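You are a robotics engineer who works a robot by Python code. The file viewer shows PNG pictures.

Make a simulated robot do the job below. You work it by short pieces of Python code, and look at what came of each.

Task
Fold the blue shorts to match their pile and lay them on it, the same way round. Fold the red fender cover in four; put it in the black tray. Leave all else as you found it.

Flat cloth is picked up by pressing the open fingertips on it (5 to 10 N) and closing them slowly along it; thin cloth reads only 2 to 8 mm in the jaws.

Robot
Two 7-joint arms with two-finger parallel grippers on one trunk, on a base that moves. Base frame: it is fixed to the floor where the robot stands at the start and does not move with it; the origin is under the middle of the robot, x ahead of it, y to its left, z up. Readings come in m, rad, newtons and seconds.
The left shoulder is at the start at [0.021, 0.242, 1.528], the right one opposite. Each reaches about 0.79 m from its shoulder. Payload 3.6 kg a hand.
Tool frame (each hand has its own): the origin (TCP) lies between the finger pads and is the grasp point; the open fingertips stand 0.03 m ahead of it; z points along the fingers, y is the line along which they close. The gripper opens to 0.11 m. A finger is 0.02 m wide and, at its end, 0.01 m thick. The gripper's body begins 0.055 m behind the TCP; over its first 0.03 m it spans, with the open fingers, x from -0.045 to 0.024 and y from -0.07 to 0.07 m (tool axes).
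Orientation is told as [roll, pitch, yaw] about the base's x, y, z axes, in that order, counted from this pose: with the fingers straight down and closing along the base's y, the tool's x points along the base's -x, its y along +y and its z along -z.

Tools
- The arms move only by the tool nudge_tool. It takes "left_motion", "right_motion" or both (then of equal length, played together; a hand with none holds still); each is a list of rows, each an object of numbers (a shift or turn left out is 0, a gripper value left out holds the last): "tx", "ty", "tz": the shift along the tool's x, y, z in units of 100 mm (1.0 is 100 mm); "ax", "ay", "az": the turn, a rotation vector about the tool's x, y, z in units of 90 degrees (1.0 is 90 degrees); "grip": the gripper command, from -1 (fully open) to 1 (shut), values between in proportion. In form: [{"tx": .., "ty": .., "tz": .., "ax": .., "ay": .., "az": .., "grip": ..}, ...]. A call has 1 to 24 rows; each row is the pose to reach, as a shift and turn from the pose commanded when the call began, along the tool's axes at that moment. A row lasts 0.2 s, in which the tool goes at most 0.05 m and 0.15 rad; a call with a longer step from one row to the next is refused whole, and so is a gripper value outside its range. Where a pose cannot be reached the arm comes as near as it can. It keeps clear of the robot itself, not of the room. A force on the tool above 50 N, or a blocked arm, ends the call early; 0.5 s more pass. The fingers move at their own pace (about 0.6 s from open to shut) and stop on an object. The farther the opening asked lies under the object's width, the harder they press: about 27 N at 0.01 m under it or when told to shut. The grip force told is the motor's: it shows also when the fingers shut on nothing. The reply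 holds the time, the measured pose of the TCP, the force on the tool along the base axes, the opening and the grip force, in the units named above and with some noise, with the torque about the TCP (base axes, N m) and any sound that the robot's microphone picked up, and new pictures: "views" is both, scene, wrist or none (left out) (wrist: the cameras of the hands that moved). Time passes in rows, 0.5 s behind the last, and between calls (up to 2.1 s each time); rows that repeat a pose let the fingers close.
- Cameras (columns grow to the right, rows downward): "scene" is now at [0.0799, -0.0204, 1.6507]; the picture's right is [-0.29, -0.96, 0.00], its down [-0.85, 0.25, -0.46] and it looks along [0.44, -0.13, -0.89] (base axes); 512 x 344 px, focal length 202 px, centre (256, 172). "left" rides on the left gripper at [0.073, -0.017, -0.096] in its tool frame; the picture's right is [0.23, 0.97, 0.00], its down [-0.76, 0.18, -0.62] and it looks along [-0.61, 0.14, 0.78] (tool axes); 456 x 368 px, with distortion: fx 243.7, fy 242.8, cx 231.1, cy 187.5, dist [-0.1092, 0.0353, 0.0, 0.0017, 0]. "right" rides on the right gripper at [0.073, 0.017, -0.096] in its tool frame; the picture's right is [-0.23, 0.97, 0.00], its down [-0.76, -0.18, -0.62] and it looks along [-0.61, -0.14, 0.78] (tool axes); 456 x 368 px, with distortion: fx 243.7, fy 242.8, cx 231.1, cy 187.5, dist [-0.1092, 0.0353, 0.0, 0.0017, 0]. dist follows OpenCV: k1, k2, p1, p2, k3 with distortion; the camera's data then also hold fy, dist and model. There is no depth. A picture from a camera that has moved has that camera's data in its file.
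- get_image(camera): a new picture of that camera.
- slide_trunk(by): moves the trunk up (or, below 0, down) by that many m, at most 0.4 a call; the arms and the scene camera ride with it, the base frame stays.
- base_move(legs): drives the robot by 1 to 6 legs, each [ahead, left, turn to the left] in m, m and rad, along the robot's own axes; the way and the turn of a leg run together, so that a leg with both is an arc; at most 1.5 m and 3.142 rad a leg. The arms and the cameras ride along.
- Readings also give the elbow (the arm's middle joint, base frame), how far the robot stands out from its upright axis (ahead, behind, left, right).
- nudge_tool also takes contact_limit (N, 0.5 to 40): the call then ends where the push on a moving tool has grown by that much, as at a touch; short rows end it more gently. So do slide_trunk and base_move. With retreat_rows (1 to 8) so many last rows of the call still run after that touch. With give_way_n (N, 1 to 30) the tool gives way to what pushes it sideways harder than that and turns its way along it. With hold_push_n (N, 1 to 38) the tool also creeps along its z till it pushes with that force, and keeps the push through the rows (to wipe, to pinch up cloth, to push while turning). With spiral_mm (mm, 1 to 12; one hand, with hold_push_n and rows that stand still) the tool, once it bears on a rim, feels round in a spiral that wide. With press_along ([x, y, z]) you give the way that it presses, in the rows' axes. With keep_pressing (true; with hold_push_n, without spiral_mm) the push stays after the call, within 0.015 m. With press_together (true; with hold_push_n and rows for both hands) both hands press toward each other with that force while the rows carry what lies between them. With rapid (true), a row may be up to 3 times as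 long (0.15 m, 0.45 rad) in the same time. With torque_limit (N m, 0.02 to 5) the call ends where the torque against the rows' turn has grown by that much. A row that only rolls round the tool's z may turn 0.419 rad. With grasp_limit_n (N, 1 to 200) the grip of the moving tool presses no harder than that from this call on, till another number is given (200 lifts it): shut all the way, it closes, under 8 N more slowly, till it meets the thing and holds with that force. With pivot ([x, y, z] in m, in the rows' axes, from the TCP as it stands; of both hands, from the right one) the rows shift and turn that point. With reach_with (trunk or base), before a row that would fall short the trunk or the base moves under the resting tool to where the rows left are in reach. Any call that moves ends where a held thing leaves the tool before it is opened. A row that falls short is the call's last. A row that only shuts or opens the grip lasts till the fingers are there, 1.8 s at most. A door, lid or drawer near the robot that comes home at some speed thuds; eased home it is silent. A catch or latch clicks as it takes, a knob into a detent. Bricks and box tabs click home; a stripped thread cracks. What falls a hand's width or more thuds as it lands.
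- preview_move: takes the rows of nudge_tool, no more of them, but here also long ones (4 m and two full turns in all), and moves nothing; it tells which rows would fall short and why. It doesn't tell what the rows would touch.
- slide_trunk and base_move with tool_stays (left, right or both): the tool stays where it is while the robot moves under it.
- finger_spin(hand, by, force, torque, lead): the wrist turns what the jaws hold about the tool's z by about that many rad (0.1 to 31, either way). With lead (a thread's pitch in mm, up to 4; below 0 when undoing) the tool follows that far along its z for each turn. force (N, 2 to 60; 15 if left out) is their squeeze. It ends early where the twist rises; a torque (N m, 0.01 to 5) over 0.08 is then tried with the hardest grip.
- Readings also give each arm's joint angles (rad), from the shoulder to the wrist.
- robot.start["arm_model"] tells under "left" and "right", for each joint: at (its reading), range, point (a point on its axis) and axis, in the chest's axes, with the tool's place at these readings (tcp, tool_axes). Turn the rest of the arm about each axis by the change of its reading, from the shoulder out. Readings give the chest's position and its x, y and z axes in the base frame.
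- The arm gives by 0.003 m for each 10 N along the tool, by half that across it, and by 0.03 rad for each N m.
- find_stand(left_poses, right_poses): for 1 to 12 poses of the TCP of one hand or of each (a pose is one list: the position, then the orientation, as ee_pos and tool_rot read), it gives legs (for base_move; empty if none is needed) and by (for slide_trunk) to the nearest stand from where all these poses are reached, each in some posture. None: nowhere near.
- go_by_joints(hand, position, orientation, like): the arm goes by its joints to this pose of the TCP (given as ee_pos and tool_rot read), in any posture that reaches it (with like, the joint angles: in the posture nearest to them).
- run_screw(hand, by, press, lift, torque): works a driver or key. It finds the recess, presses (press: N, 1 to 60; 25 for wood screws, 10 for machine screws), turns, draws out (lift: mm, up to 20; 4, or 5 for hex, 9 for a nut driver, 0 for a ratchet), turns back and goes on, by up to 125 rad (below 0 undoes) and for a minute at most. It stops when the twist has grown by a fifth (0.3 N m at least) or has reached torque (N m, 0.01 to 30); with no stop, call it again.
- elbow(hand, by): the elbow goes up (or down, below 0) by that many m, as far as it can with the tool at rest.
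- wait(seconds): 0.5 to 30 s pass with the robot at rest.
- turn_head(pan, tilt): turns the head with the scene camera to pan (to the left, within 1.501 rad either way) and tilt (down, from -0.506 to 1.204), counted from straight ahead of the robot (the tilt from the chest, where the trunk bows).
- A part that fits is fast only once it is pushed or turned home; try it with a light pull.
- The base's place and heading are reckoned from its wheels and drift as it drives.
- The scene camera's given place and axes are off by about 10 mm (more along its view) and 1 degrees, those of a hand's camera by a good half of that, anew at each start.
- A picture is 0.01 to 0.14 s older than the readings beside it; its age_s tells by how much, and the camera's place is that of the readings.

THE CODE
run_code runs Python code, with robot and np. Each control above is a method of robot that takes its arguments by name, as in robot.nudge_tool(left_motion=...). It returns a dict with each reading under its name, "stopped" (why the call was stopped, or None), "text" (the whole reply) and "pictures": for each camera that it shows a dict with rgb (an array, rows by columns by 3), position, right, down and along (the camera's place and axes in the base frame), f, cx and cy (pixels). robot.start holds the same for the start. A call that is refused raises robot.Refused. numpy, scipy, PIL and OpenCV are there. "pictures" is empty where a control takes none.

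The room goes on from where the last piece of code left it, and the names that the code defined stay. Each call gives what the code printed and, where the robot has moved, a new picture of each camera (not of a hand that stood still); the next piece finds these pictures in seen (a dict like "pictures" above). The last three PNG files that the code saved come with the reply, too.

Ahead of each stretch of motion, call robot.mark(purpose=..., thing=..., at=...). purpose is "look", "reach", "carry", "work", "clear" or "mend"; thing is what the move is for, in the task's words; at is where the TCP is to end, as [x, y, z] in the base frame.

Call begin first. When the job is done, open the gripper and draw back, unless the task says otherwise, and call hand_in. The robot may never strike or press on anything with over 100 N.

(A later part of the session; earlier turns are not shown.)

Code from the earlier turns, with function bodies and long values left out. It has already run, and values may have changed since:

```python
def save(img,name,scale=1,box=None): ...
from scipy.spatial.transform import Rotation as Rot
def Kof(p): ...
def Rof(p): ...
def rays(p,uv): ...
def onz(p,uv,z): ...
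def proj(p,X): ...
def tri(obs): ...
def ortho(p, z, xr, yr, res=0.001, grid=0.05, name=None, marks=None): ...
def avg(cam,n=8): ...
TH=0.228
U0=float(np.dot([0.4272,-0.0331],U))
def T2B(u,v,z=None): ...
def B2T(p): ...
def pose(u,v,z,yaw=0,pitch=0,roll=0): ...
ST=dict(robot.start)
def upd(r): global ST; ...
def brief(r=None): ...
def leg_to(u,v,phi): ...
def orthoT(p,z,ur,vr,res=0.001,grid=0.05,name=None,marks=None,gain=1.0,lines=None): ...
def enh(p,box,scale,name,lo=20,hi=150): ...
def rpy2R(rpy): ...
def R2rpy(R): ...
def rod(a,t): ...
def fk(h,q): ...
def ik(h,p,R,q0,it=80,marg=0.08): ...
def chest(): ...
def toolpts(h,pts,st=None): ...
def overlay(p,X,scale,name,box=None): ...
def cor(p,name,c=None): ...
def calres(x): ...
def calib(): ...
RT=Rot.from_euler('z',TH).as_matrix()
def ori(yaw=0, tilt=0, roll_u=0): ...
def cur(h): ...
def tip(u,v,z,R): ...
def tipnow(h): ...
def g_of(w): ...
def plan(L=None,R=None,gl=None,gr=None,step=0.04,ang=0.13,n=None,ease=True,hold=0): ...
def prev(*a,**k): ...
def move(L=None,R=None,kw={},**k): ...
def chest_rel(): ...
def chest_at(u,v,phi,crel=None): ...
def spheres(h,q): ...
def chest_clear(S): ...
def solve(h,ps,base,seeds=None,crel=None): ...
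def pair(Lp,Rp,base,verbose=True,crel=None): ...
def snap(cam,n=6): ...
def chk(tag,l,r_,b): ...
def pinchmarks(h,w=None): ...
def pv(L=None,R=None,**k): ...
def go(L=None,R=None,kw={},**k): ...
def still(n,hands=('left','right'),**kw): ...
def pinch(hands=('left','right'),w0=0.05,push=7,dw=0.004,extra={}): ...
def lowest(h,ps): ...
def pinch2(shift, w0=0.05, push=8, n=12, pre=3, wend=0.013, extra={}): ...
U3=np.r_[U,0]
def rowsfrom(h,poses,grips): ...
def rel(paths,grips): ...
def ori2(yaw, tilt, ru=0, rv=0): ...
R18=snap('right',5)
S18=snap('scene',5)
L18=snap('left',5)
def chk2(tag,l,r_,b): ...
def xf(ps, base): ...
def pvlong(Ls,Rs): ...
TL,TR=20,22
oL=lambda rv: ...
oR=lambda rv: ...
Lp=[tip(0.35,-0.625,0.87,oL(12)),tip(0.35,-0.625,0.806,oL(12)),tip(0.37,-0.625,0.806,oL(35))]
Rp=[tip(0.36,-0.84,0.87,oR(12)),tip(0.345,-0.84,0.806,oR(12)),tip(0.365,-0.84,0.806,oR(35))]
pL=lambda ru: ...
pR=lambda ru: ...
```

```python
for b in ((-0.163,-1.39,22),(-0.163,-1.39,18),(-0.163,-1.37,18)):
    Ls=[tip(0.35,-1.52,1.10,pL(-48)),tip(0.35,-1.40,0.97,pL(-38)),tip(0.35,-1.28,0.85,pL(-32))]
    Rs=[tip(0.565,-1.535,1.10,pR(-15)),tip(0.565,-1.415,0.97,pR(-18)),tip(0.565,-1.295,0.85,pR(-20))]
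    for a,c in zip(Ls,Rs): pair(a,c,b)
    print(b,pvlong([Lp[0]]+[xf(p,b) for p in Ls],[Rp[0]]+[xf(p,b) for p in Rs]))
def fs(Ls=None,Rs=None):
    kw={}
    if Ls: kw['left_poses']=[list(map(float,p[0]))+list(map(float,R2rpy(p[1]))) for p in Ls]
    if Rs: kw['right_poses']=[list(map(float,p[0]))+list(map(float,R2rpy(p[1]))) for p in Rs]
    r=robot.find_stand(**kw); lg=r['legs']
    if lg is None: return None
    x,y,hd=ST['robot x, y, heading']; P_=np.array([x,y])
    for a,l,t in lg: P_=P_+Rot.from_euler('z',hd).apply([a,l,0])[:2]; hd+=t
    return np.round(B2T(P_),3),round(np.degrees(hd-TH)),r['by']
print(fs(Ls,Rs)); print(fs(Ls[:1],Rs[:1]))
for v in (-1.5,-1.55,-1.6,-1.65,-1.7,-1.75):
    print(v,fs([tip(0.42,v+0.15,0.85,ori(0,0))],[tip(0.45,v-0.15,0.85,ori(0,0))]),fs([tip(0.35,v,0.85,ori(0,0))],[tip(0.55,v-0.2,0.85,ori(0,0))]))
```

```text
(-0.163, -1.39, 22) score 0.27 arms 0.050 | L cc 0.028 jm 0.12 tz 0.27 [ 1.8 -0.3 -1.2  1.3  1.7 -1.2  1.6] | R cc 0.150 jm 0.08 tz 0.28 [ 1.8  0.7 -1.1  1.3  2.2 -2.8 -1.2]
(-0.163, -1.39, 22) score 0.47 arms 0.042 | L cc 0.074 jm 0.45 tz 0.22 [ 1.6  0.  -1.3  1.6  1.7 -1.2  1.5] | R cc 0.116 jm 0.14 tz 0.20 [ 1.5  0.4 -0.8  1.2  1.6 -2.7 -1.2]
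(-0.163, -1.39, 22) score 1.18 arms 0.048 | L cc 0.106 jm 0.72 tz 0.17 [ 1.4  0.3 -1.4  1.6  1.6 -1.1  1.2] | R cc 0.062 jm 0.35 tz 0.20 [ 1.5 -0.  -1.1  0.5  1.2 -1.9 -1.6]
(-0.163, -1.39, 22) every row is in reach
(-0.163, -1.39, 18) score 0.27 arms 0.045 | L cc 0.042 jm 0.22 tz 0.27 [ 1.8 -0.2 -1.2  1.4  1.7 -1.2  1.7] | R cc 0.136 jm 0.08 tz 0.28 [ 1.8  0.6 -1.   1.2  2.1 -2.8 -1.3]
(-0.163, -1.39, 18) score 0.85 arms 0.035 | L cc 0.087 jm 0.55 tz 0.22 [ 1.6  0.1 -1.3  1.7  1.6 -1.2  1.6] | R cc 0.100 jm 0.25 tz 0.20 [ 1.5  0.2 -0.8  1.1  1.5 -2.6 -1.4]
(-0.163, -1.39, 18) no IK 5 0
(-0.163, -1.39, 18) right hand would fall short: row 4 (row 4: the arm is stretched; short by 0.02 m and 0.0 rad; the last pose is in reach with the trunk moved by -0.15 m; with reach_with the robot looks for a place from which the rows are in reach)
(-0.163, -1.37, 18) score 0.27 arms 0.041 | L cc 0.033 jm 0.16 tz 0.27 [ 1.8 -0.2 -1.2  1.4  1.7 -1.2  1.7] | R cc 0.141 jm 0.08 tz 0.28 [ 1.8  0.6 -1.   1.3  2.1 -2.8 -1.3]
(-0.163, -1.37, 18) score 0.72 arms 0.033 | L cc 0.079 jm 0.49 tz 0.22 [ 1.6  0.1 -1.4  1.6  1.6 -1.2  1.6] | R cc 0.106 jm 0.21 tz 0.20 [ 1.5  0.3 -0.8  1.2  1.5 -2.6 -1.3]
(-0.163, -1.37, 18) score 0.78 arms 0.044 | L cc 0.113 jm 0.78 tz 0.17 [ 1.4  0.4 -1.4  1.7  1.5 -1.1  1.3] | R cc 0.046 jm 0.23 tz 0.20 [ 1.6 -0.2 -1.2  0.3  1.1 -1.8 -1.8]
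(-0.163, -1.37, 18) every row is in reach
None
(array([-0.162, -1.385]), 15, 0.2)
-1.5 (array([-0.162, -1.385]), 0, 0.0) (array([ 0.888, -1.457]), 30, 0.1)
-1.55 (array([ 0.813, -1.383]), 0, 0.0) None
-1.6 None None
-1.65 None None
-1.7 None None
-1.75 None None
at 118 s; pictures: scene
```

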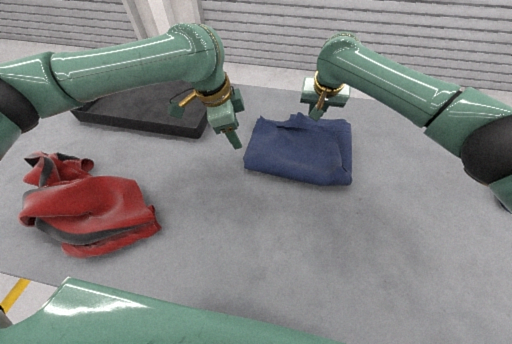

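```python
robot.mark(purpose='reach',thing='folded blue shorts',at=list(T2B(0.34,-0.62,0.838)))
Lw=[tip(0.355,-0.595,0.875,ori2(-82,17,0,9)),tip(0.345,-0.627,0.848,oL(11))]
Rw=[tip(0.42,-0.82,0.885,ori2(50,-2,0,12)),tip(0.338,-0.838,0.848,oR(11))]
r=go(Lw,Rw,gl=0.066,gr=0.066)
R19=snap('right',4);L19=snap('left',4)
orthoT(R19,0.812,(0.25,0.5),(-0.95,-0.7),res=0.0004,name='r.png',gain=1.5,lines=pinchmarks('right'));
orthoT(L19,0.812,(0.25,0.5),(-0.78,-0.53),res=0.0004,name='l.png',gain=1.3,lines=pinchmarks('left'));
```

```text
stopped: None | t 121.7 base [0.3993, -0.6357, 0.23] T [-0.1634 -0.7095]
left T [ 0.3396 -0.6163] z 0.8753 rot [0.201, -0.342, -1.408] F [0.6, 0.4, 1.0] w 0.066 gf 0.1 elb [ 0.1761 -0.2938] 1.0331
right T [ 0.3324 -0.8276] z 0.8754 rot [-0.206, 0.38, 1.722] F [0.9, 0.0, -0.5] w 0.0657 gf 0.0 elb [ 0.2301 -1.034 ] 1.0881
["left joints allow a turn about the tool's z of: [2.967, -2.967]", "right joints allow a turn about the tool's z of: [2.793, -4.014]"]
at 122 s; pictures: scene, right, left, r.png, l.png
```

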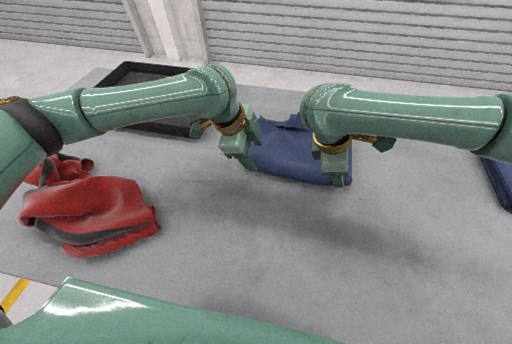

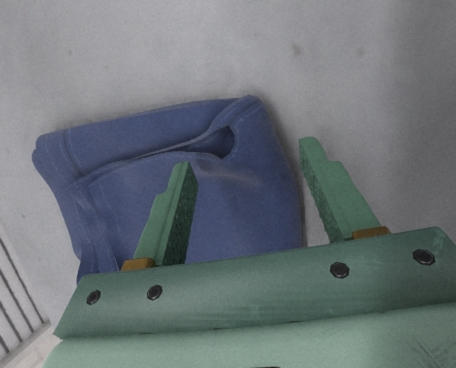

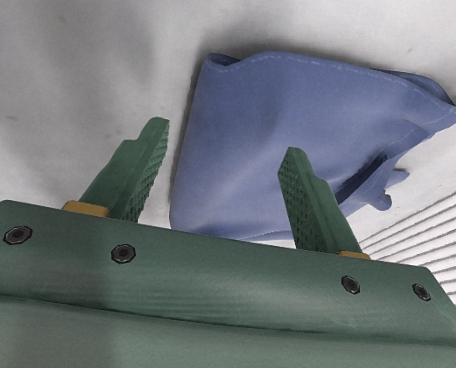

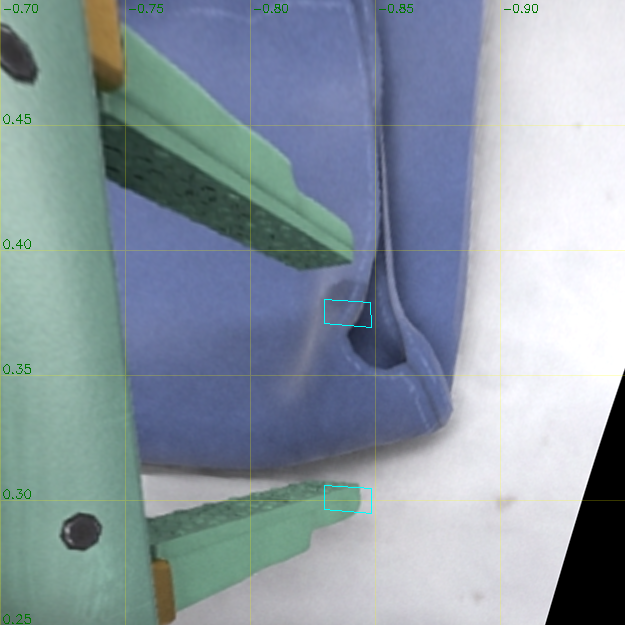

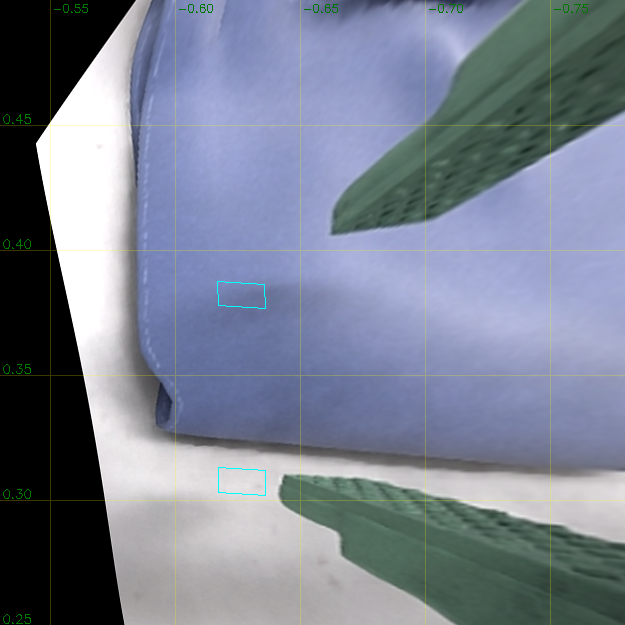

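```python
r=go([tip(0.345,-0.627,0.835,oL(11)),tip(0.345,-0.627,0.8135,oL(11))],[tip(0.334,-0.823,0.838,oR(11)),tip(0.333,-0.822,0.8135,oR(11))],step=0.015)
r=still(5,hold_push_n=8)
for h in('left','right'): print(tipnow(h),np.array(ST[h+'_moment'])@RT,np.array(ST[h+'_ft_force'])@RT)
R19=snap('right',3);L19=snap('left',3)
enh(R19,(110,60,370,240),4.5,'r.png',10,170);enh(L19,(110,50,370,230),4.5,'l.png',10,200)
```

```text
stopped: None | t 123.1 base [0.3993, -0.6357, 0.23] T [-0.1634 -0.7095]
left T [ 0.3388 -0.6169] z 0.8416 rot [0.201, -0.34, -1.409] F [0.3, 0.1, 2.3] w 0.066 gf 0.0 elb [ 0.1705 -0.2957] 1.0141
right T [ 0.3277 -0.8102] z 0.8408 rot [-0.206, 0.38, 1.721] F [0.8, 0.2, -0.3] w 0.0657 gf 0.1 elb [ 0.2311 -1.0169] 1.0638
["left joints allow a turn about the tool's z of: [2.967, -2.967]", "right joints allow a turn about the tool's z of: [2.443, -4.014]"]
stopped: None | t 124.4 base [0.3992, -0.6357, 0.23] T [-0.1635 -0.7095]
left T [ 0.3389 -0.6177] z 0.8388 rot [0.199, -0.34, -1.409] F [-0.8, 2.7, 7.4] w 0.0657 gf 0.0 elb [ 0.1711 -0.2976] 1.013
right T [ 0.3284 -0.8108] z 0.8392 rot [-0.199, 0.377, 1.723] F [0.0, 1.9, 7.1] w 0.0654 gf 0.0 elb [ 0.23   -1.0176] 1.0621
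[ 0.3441 -0.6279  0.8111] [ 0.0655  0.2825 -0.1   ] [-0.169   2.8109  7.4   ]
[ 0.3334 -0.822   0.8119] [ 0.0492  0.3889 -0.07  ] [0.4295 1.8508 7.1   ]
at 124 s; pictures: scene, right, left, r.png, l.png
```

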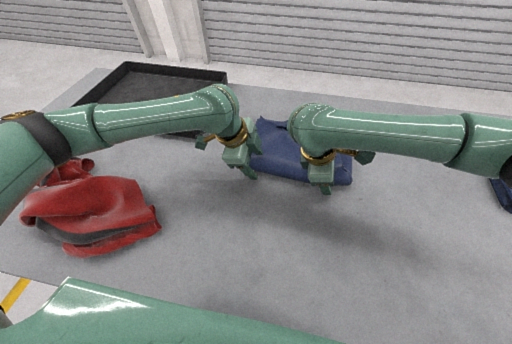

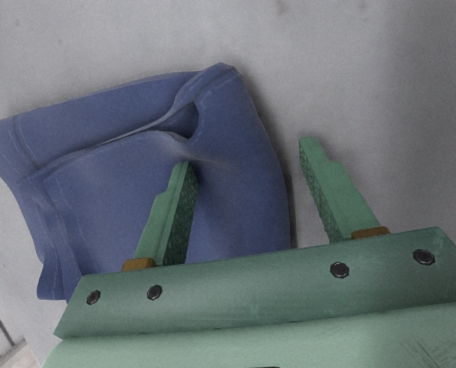

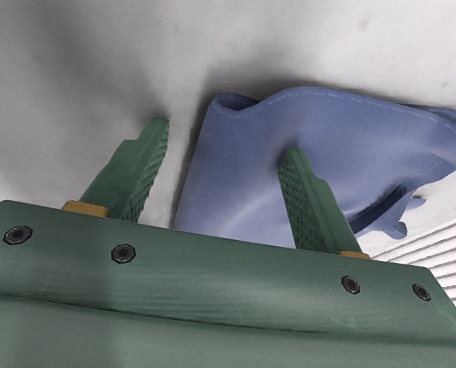

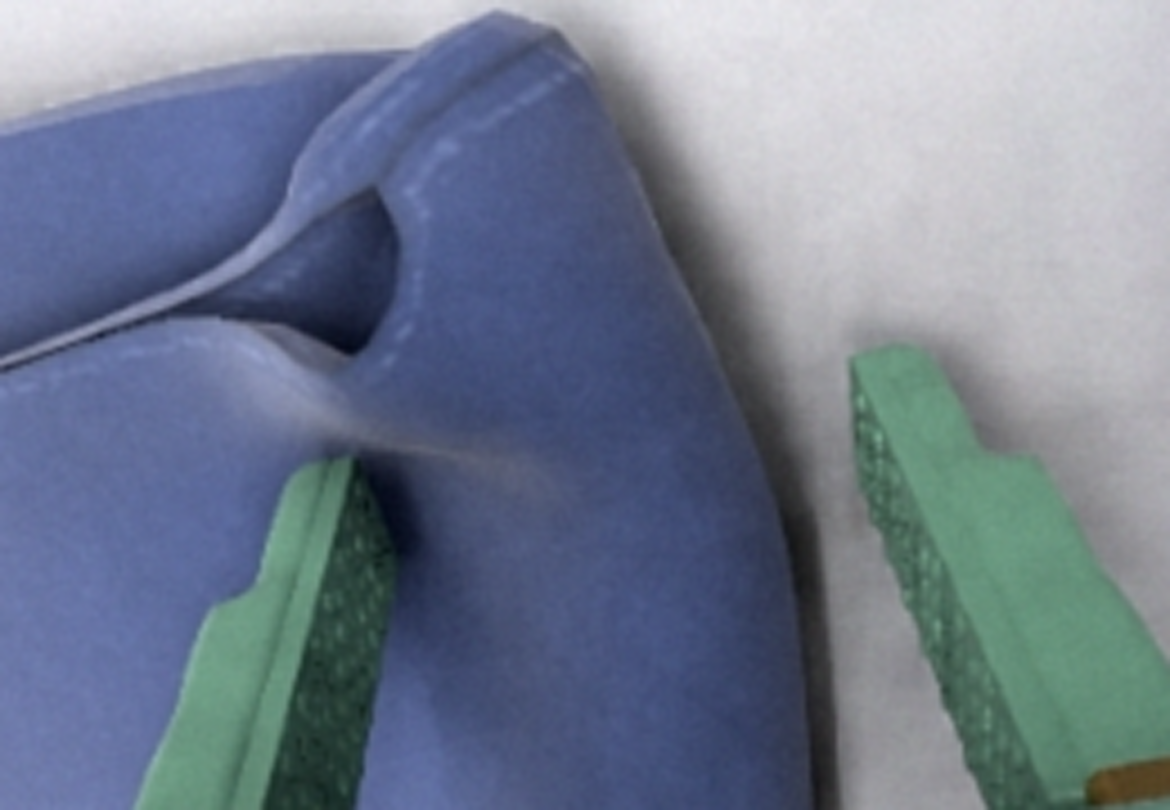

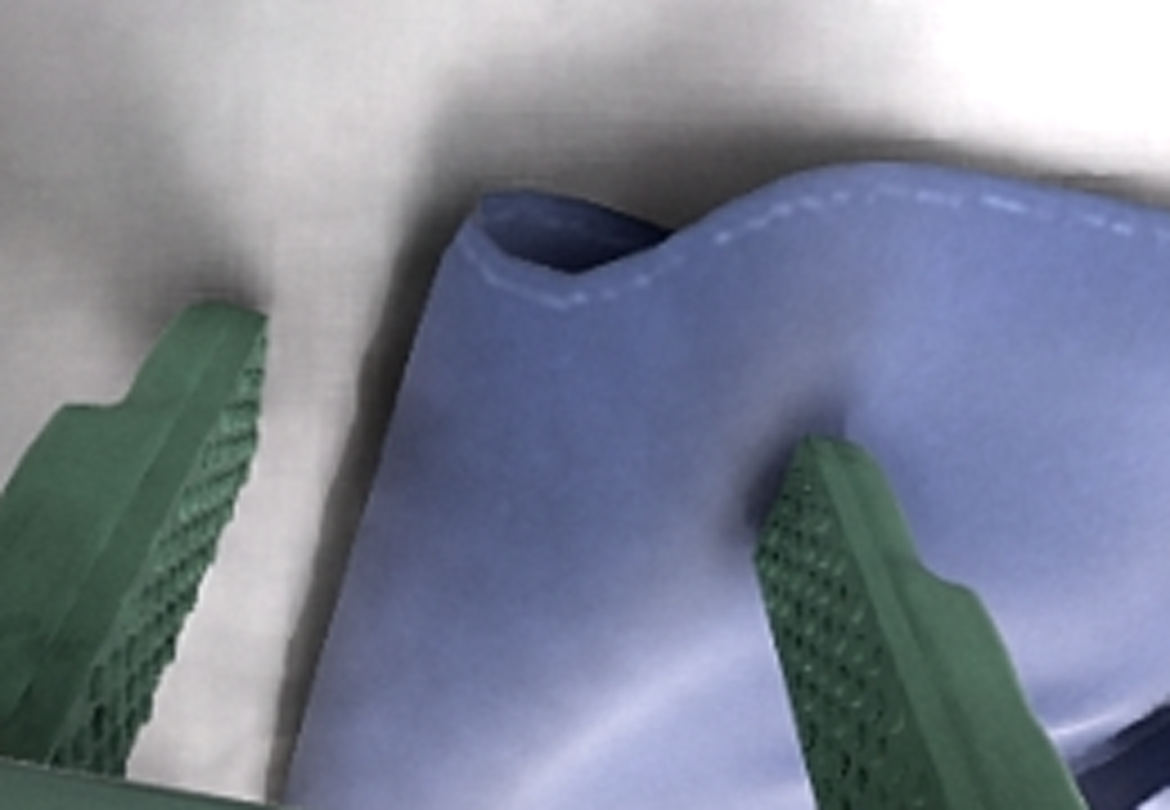

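```python
robot.mark(purpose='work',thing='folded blue shorts (grip cross fold)',at=list(T2B(0.35,-0.617,0.835)))
o={}
ws=[0.066,0.066]+list(np.linspace(0.066,0.02,10)[1:])
for h in('left','right'):
    t0=tipnow(h);p0,R_0=cur(h); rv0=11.3
    zn=t0[2]-0.041*np.sin(np.radians(rv0)); uf=t0[0]+0.033*np.cos(np.radians(rv0)); poses=[];gr=[]
    for w in ws:
        rv=min(np.degrees(np.arcsin(0.0122/(w+0.008))),27)
        Rr=RT@Rot.from_euler('y',-(rv-rv0),degrees=True).as_matrix()@RT.T@R_0
        poses.append(tip(uf-w/2*np.cos(np.radians(rv)),t0[1],zn+(w/2+0.008)*np.sin(np.radians(rv)),Rr)); gr.append(g_of(w))
    poses+=[poses[-1]]*3; gr+=[1.0]*3
    o[h+'_motion']=rowsfrom(h,poses,gr)
print(robot.preview_move(**o)['text'])
r=upd(robot.nudge_tool(**o,hold_push_n=9)); brief(r)
R19=snap('right',3);L19=snap('left',3)
enh(R19,(110,40,370,220),4.5,'r.png',10,170);enh(L19,(110,40,370,220),4.5,'l.png',10,200)
S19=snap('scene',4); enh(S19,(200,60,400,240),6,'b.png',10,170)
```

```text
every row is in reach
stopped: None | t 128.2 base [0.3992, -0.6357, 0.23] T [-0.1635 -0.7095]
left T [ 0.3561 -0.6196] z 0.8351 rot [0.477, -0.312, -1.505] F [-1.7, 1.1, 10.0] w 0.0123 gf 21.8 elb [ 0.1568 -0.2926] 0.9951
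right T [ 0.3445 -0.8115] z 0.8359 rot [-0.487, 0.34, 1.628] F [-0.8, 0.9, 7.4] w 0.0126 gf 23.3 elb [ 0.2277 -1.0222] 1.0529
at 132 s; pictures: scene, right, left, r.png, l.png, b.png
```

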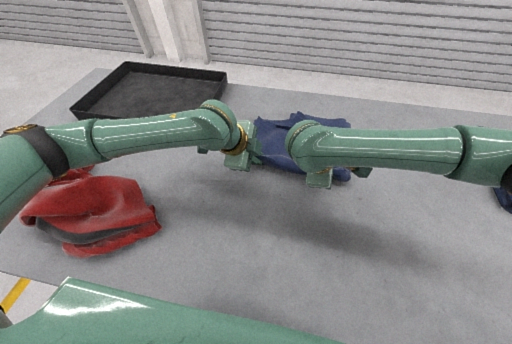

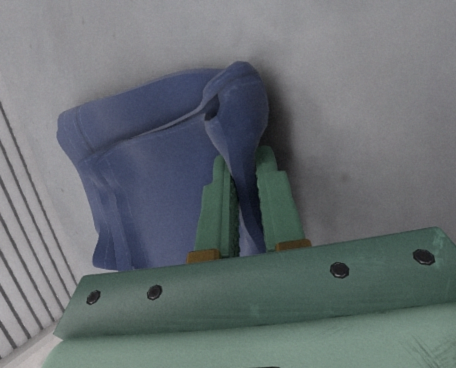

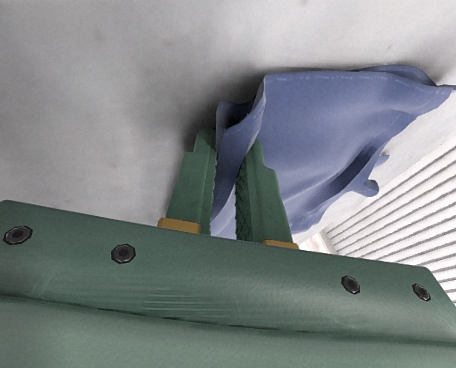

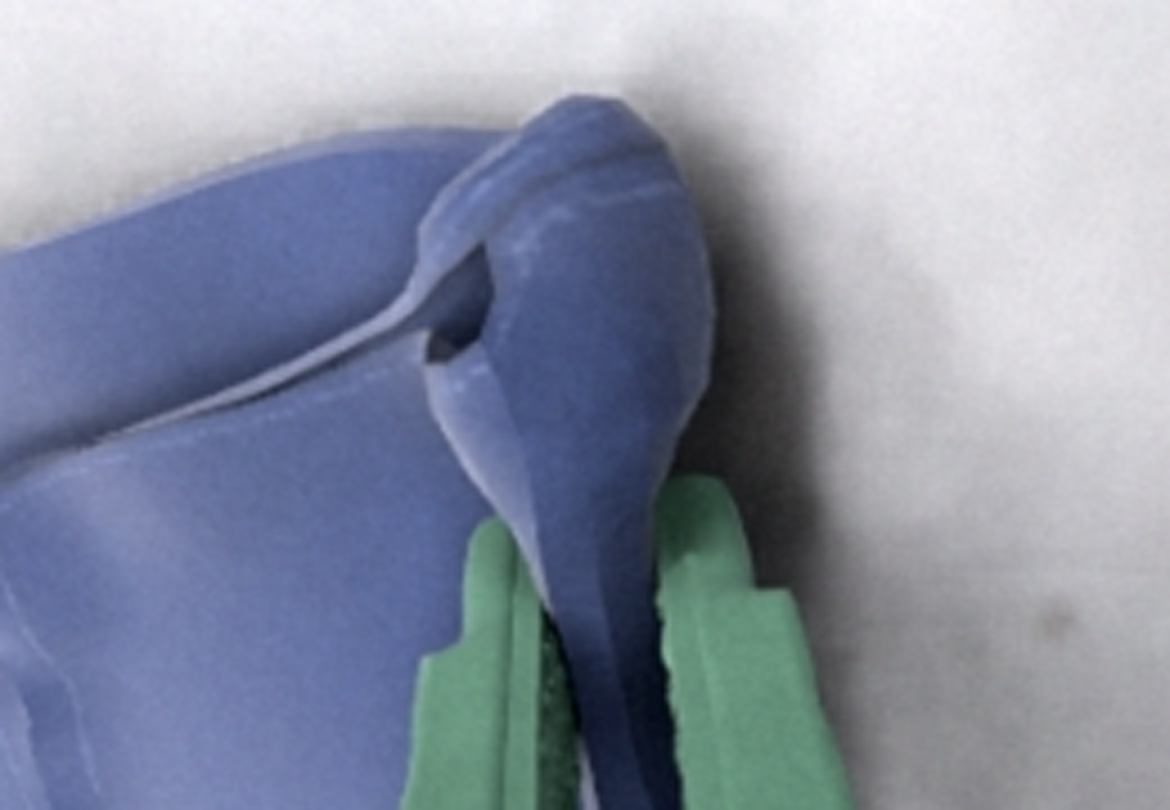

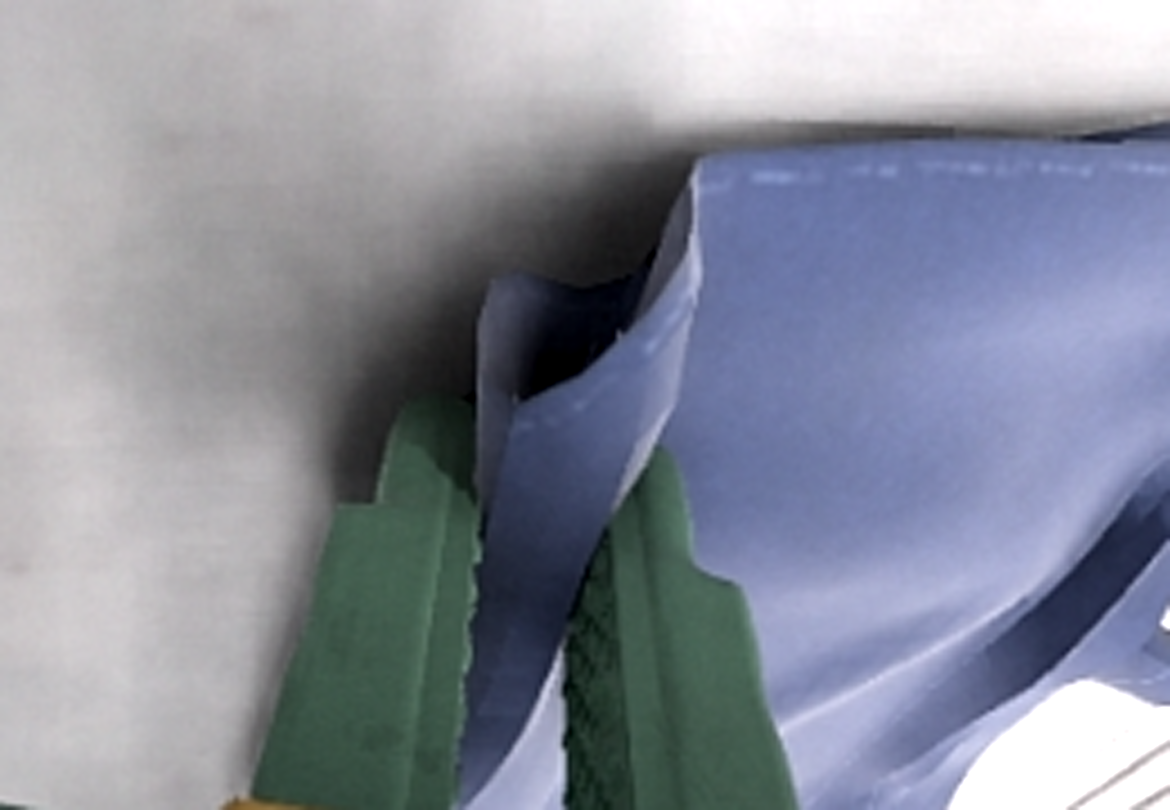

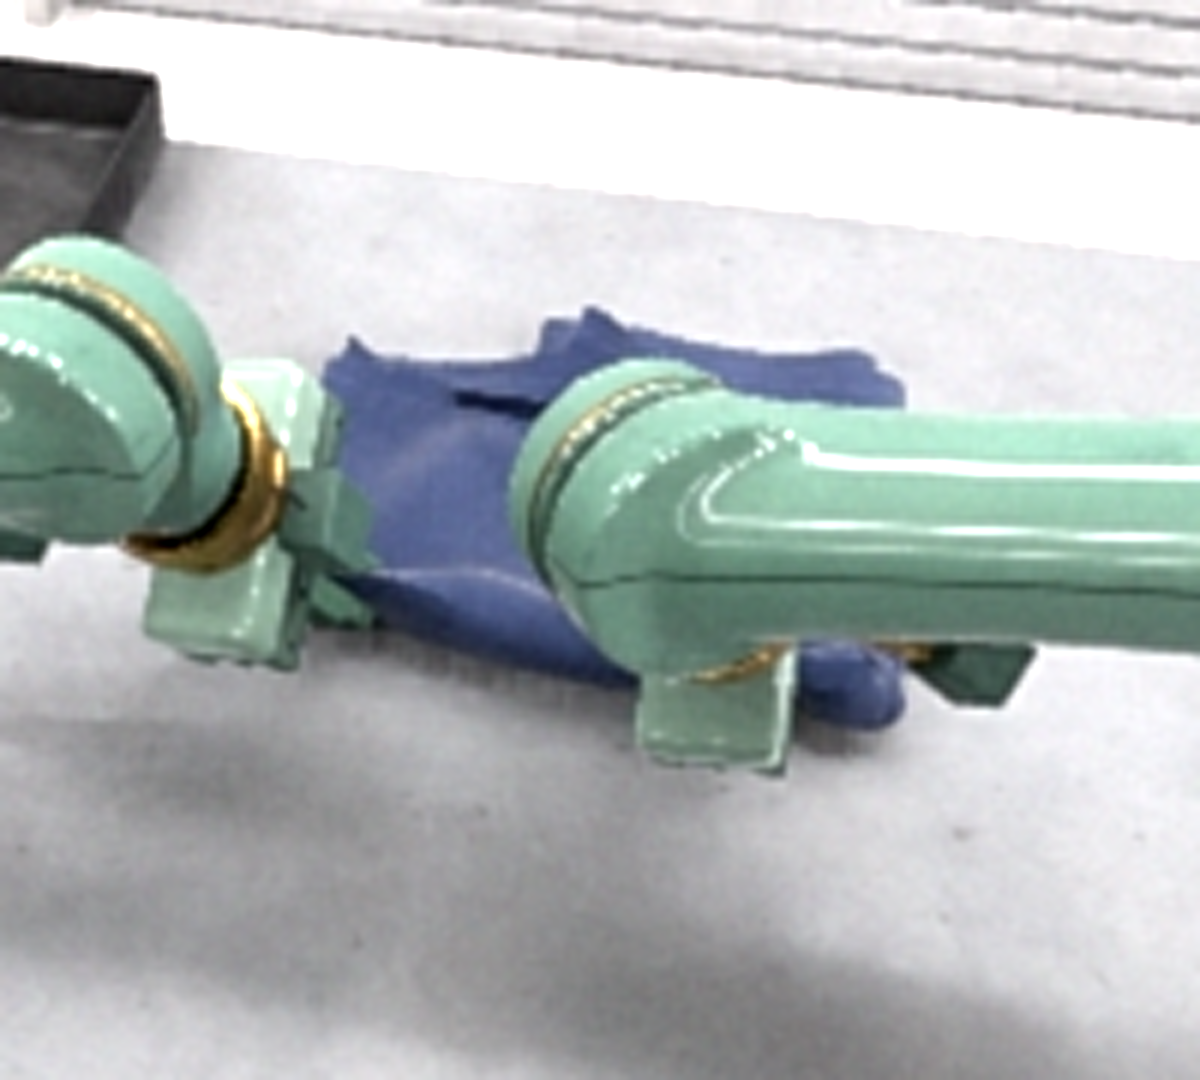

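```python
robot.mark(purpose='carry',thing='folded blue shorts',at=list(T2B(0.345,-1.28,0.88)))
tl=tipnow('left');tr=tipnow('right');print(tl,tr)
Lw=[tip(tl[0]+0.012,tl[1],0.86,oL(22)),tip(tl[0]+0.05,tl[1],0.97,oL(8)),tip(tl[0]+0.075,tl[1],1.095,oL(-5))]
Rw=[tip(tr[0]+0.012,tr[1],0.86,oR(22)),tip(tr[0]+0.05,tr[1],0.97,oR(8)),tip(tr[0]+0.075,tr[1],1.095,oR(0))]
r=go(Lw,Rw,step=0.035)
S20=snap('scene',4); save(S20['rgb'],'a.png',2.5)
```

```text
[ 0.3684 -0.6299  0.8097] [ 0.3568 -0.8226  0.8109]
stopped: None | t 135.5 base [0.3993, -0.6357, 0.23] T [-0.1634 -0.7095]
left T [ 0.4492 -0.6196] z 1.1195 rot [-0.096, -0.351, -1.305] F [0.8, -1.6, -0.8] w 0.0117 gf 20.0 elb [ 0.2315 -0.4134] 1.1971
right T [ 0.4362 -0.8132] z 1.1180 rot [0.012, 0.386, 1.801] F [0.3, 1.3, -1.5] w 0.0114 gf 20.4 elb [ 0.2195 -0.925 ] 1.2431
["left joints allow a turn about the tool's z of: [3.491, -3.142]", "right joints allow a turn about the tool's z of: [2.967, -3.316]"]
at 137 s; pictures: scene, right, left, a.png
```

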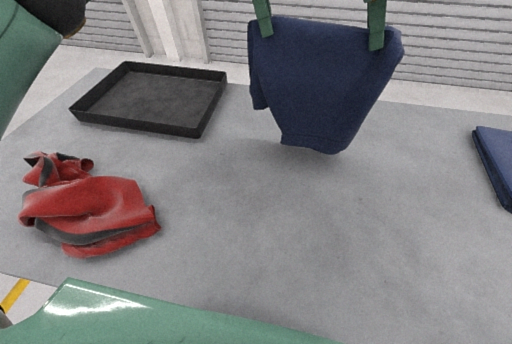

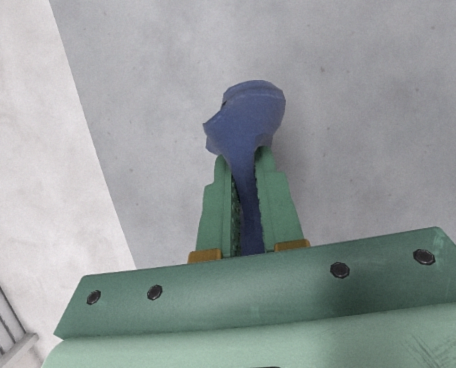

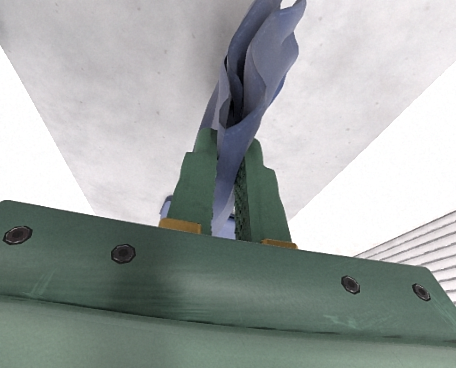

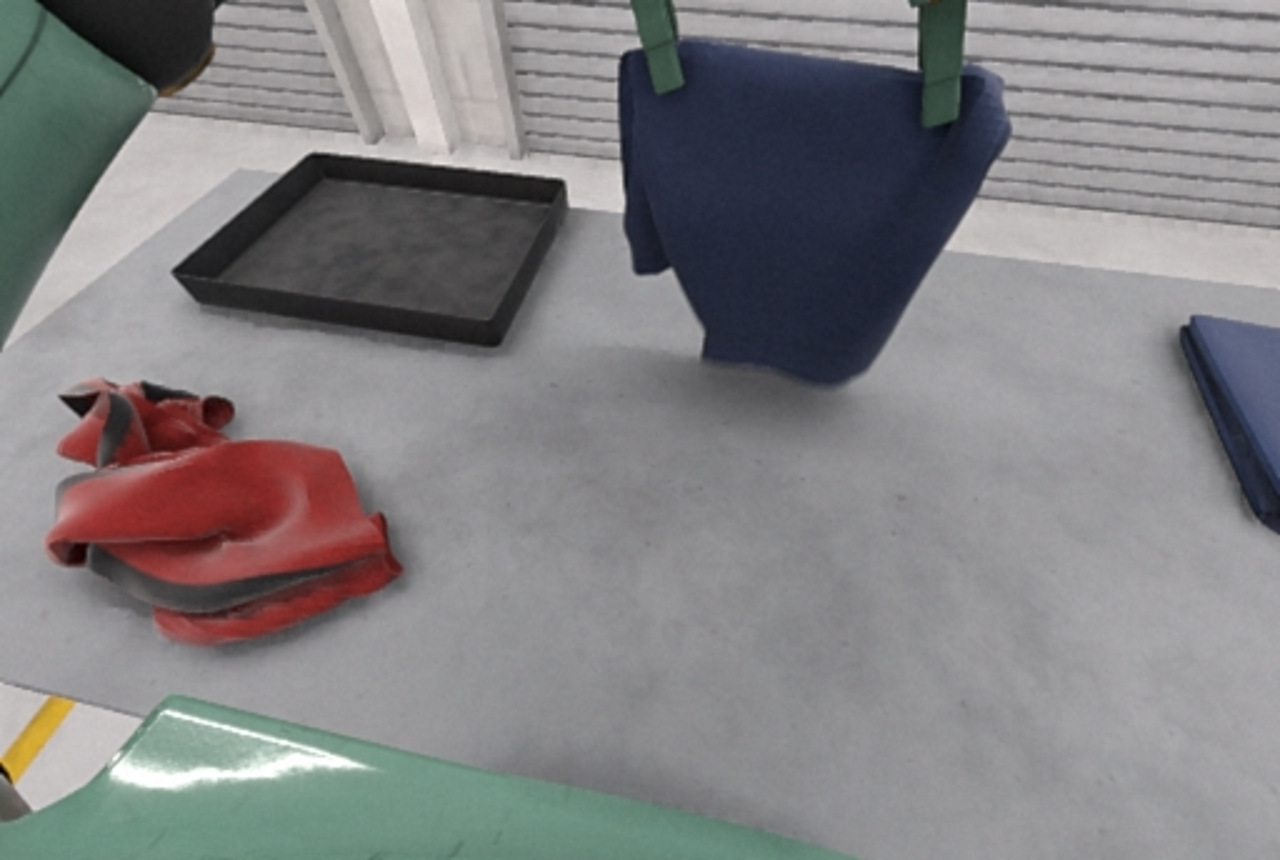

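```python
def onplane(p,uv,n,d):
    r=rays(p,uv);o=np.array(p['position']);X=o+r*((d-o@n)/(r@n))[:,None]; return np.c_[B2T(X),X[:,2]]
print(onplane(S20,np.array([(703,360),(835,388),(870,368),(636,273),(625,52),(1003,85),(800,53)])/2.5-.5,U3,0.435+U0))
tl=tipnow('left');tr=tipnow('right')
BP=(-0.165,-1.385,22)
def ori3(base_yaw,h,roll):
    # hand h as gripped, packet turned by base_yaw (deg) from the pick, fingers rolled toward the waist side by roll (deg)
    R=oL(-roll) if h=='left' else oR(-roll)
    return Rot.from_euler('z',base_yaw,degrees=True).as_matrix()@R
def hands(cu,cv,z,yaw,rl,rr):
    a=np.radians(-93.4+yaw); d=0.0963*np.array([np.cos(a),np.sin(a)])
    return tip(cu-d[0],cv-d[1],z,ori3(yaw,'left',rl)),tip(cu+d[0],cv+d[1],z,ori3(yaw,'right',rr))
YW=89
Hc=hands(0.452,-1.43,1.12,YW,38,15); Hc_now=[xf(p,BP) for p in Hc]
mid=(Hc_now[0][0]+0.03*Hc_now[0][1][:,2]+Hc_now[1][0]+0.03*Hc_now[1][1][:,2])/2; mT=B2T(mid); print(mT)
c0=(tl+tr)/2
way=[hands(c0[0]+(mT[0]-c0[0])*f,c0[1]+(mT[1]-c0[1])*f,1.095+0.025*min(1,2*f),(YW-22)*f,5+33*f,15*f) for f in(0.25,0.5,0.75,1)]
Lw=[w[0] for w in way];Rw=[w[1] for w in way]
print(pv(Lw,Rw))
seq=[hands(0.452,-1.53,1.085,YW,46,15),hands(0.452,-1.41,0.97,YW,40,20),hands(0.452,-1.285,0.855,YW,35,24)]
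print(pvlong(Lw+[xf(s_[0],BP) for s_ in seq],Rw+[xf(s_[1],BP) for s_ in seq]))
for a,c in [Hc]+seq: pair(a,c,BP)
```

```text
[[ 0.435  -0.6838  0.8183]
 [ 0.435  -0.8406  0.8033]
 [ 0.435  -0.8658  0.8434]
 [ 0.435  -0.604   0.9299]
 [ 0.435  -0.5973  1.1181]
 [ 0.435  -0.8518  1.1162]
 [ 0.435  -0.7179  1.1253]]
[ 0.3924 -0.9812]
every row is in reach
every row is in reach
(-0.165, -1.385, 22) score 0.27 arms 0.034 | L cc 0.046 jm 0.28 tz 0.29 [ 1.9 -0.1 -1.2  1.3  2.  -1.5  1.6] | R cc 0.126 jm 0.08 tz 0.29 [ 2.   0.5 -1.2  1.2  2.3 -2.8 -1.1]
(-0.165, -1.385, 22) score 0.27 arms 0.038 | L cc 0.020 jm 0.08 tz 0.28 [ 1.8 -0.3 -1.2  1.2  1.8 -1.2  1.6] | R cc 0.157 jm 0.08 tz 0.28 [ 1.8  0.8 -1.1  1.4  2.2 -2.8 -1.2]
(-0.165, -1.385, 22) score 0.33 arms 0.033 | L cc 0.070 jm 0.42 tz 0.22 [ 1.6  0.  -1.3  1.5  1.7 -1.2  1.5] | R cc 0.124 jm 0.10 tz 0.21 [ 1.5  0.5 -0.9  1.3  1.8 -2.8 -1.1]
(-0.165, -1.385, 22) score 1.05 arms 0.031 | L cc 0.081 jm 0.56 tz 0.08 [ 1.1  0.2 -0.9  1.6  1.5 -1.6  1.2] | R cc 0.065 jm 0.38 tz 0.20 [ 1.5 -0.  -1.1  0.6  1.2 -2.1 -1.6]
at 138 s; pictures: scene
```

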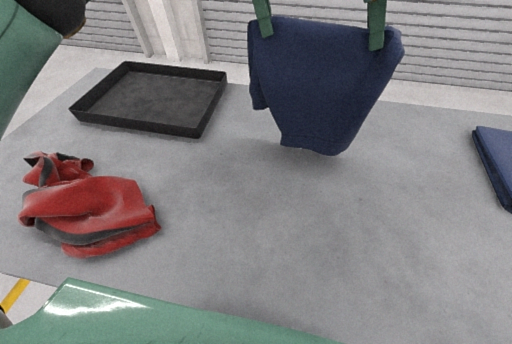

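```python
way=[hands(c0[0]+(mT[0]-c0[0])*f,c0[1]+(mT[1]-c0[1])*f,1.095+0.035*min(1,2*f),(YW-22)*f,5+33*f,15*f) for f in(0.25,0.5,0.75,1)]
Lw=[w[0] for w in way];Rw=[w[1] for w in way]
r=go(Lw,Rw,step=0.03,ang=0.09)
print(ST['left_joint angles'],ST['right_joint angles'])
if r:
    r=upd(robot.turn_head(pan=-0.35,tilt=0.8))
    S21=snap('scene',4); save(S21['rgb'],'a.png',2.5)
```

```text
stopped: None | t 141.7 base [0.3993, -0.6357, 0.23] T [-0.1634 -0.7095]
left T [ 0.3033 -0.9197] z 1.1510 rot [-0.688, -0.27, 0.047] F [5.1, -0.3, 1.2] w 0.0111 gf 19.2 elb [ 0.2158 -0.5165] 1.2449
right T [ 0.4712 -1.0132] z 1.1564 rot [0.281, 0.37, 3.07] F [-3.0, 1.2, -2.1] w 0.0078 gf 21.5 elb [ 0.1952 -1.0866] 1.2211
["left joints allow a turn about the tool's z of: [4.712, -1.92]", "right joints allow a turn about the tool's z of: [4.712, -1.92]"]
[2.164, -0.066, -1.503, 1.314, 2.262, -1.138, 1.447] [2.112, 0.545, -1.47, 1.169, 2.225, -2.494, -1.316]
at 143 s; pictures: scene, right, left, a.png
```

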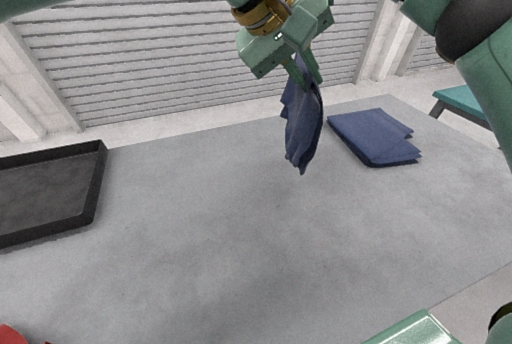

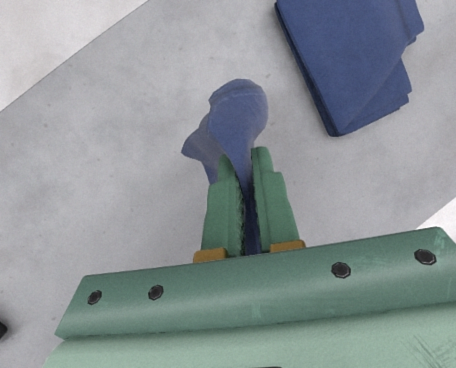

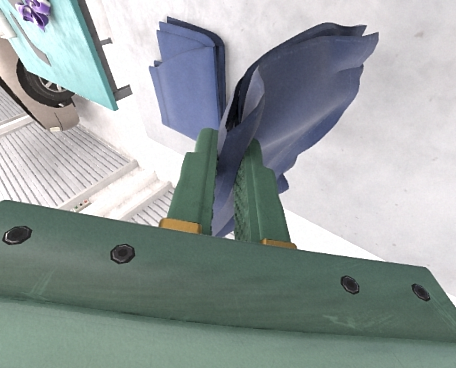

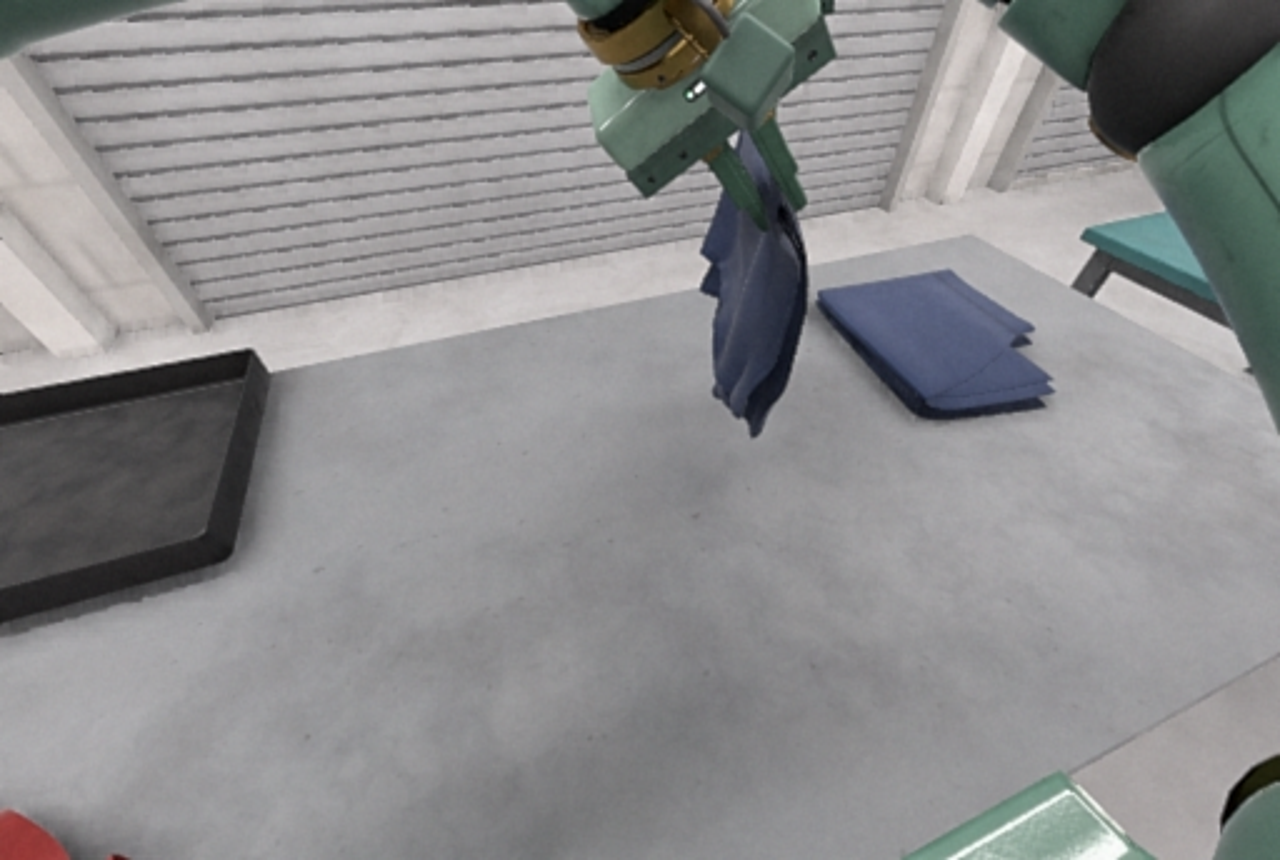

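```python
R21=snap('right',5);L21=snap('left',5)
enh(R21,(150,50,350,260),5,'r.png',10,200);enh(L21,(130,0,400,240),4.5,'l.png',10,230)
enh(S21,(250,30,440,190),6,'a.png',10,150)
tl=tipnow('left');tr=tipnow('right');print(tl,tr,np.linalg.norm(tl-tr), np.linalg.norm(cur('left')[0]-cur('right')[0]))
```

```text
[ 0.3061 -0.9396  1.1286] [ 0.4784 -1.0245  1.1292] 0.19202976002921676 0.19195074889148012
at 143 s; pictures: r.png, l.png, a.png
```

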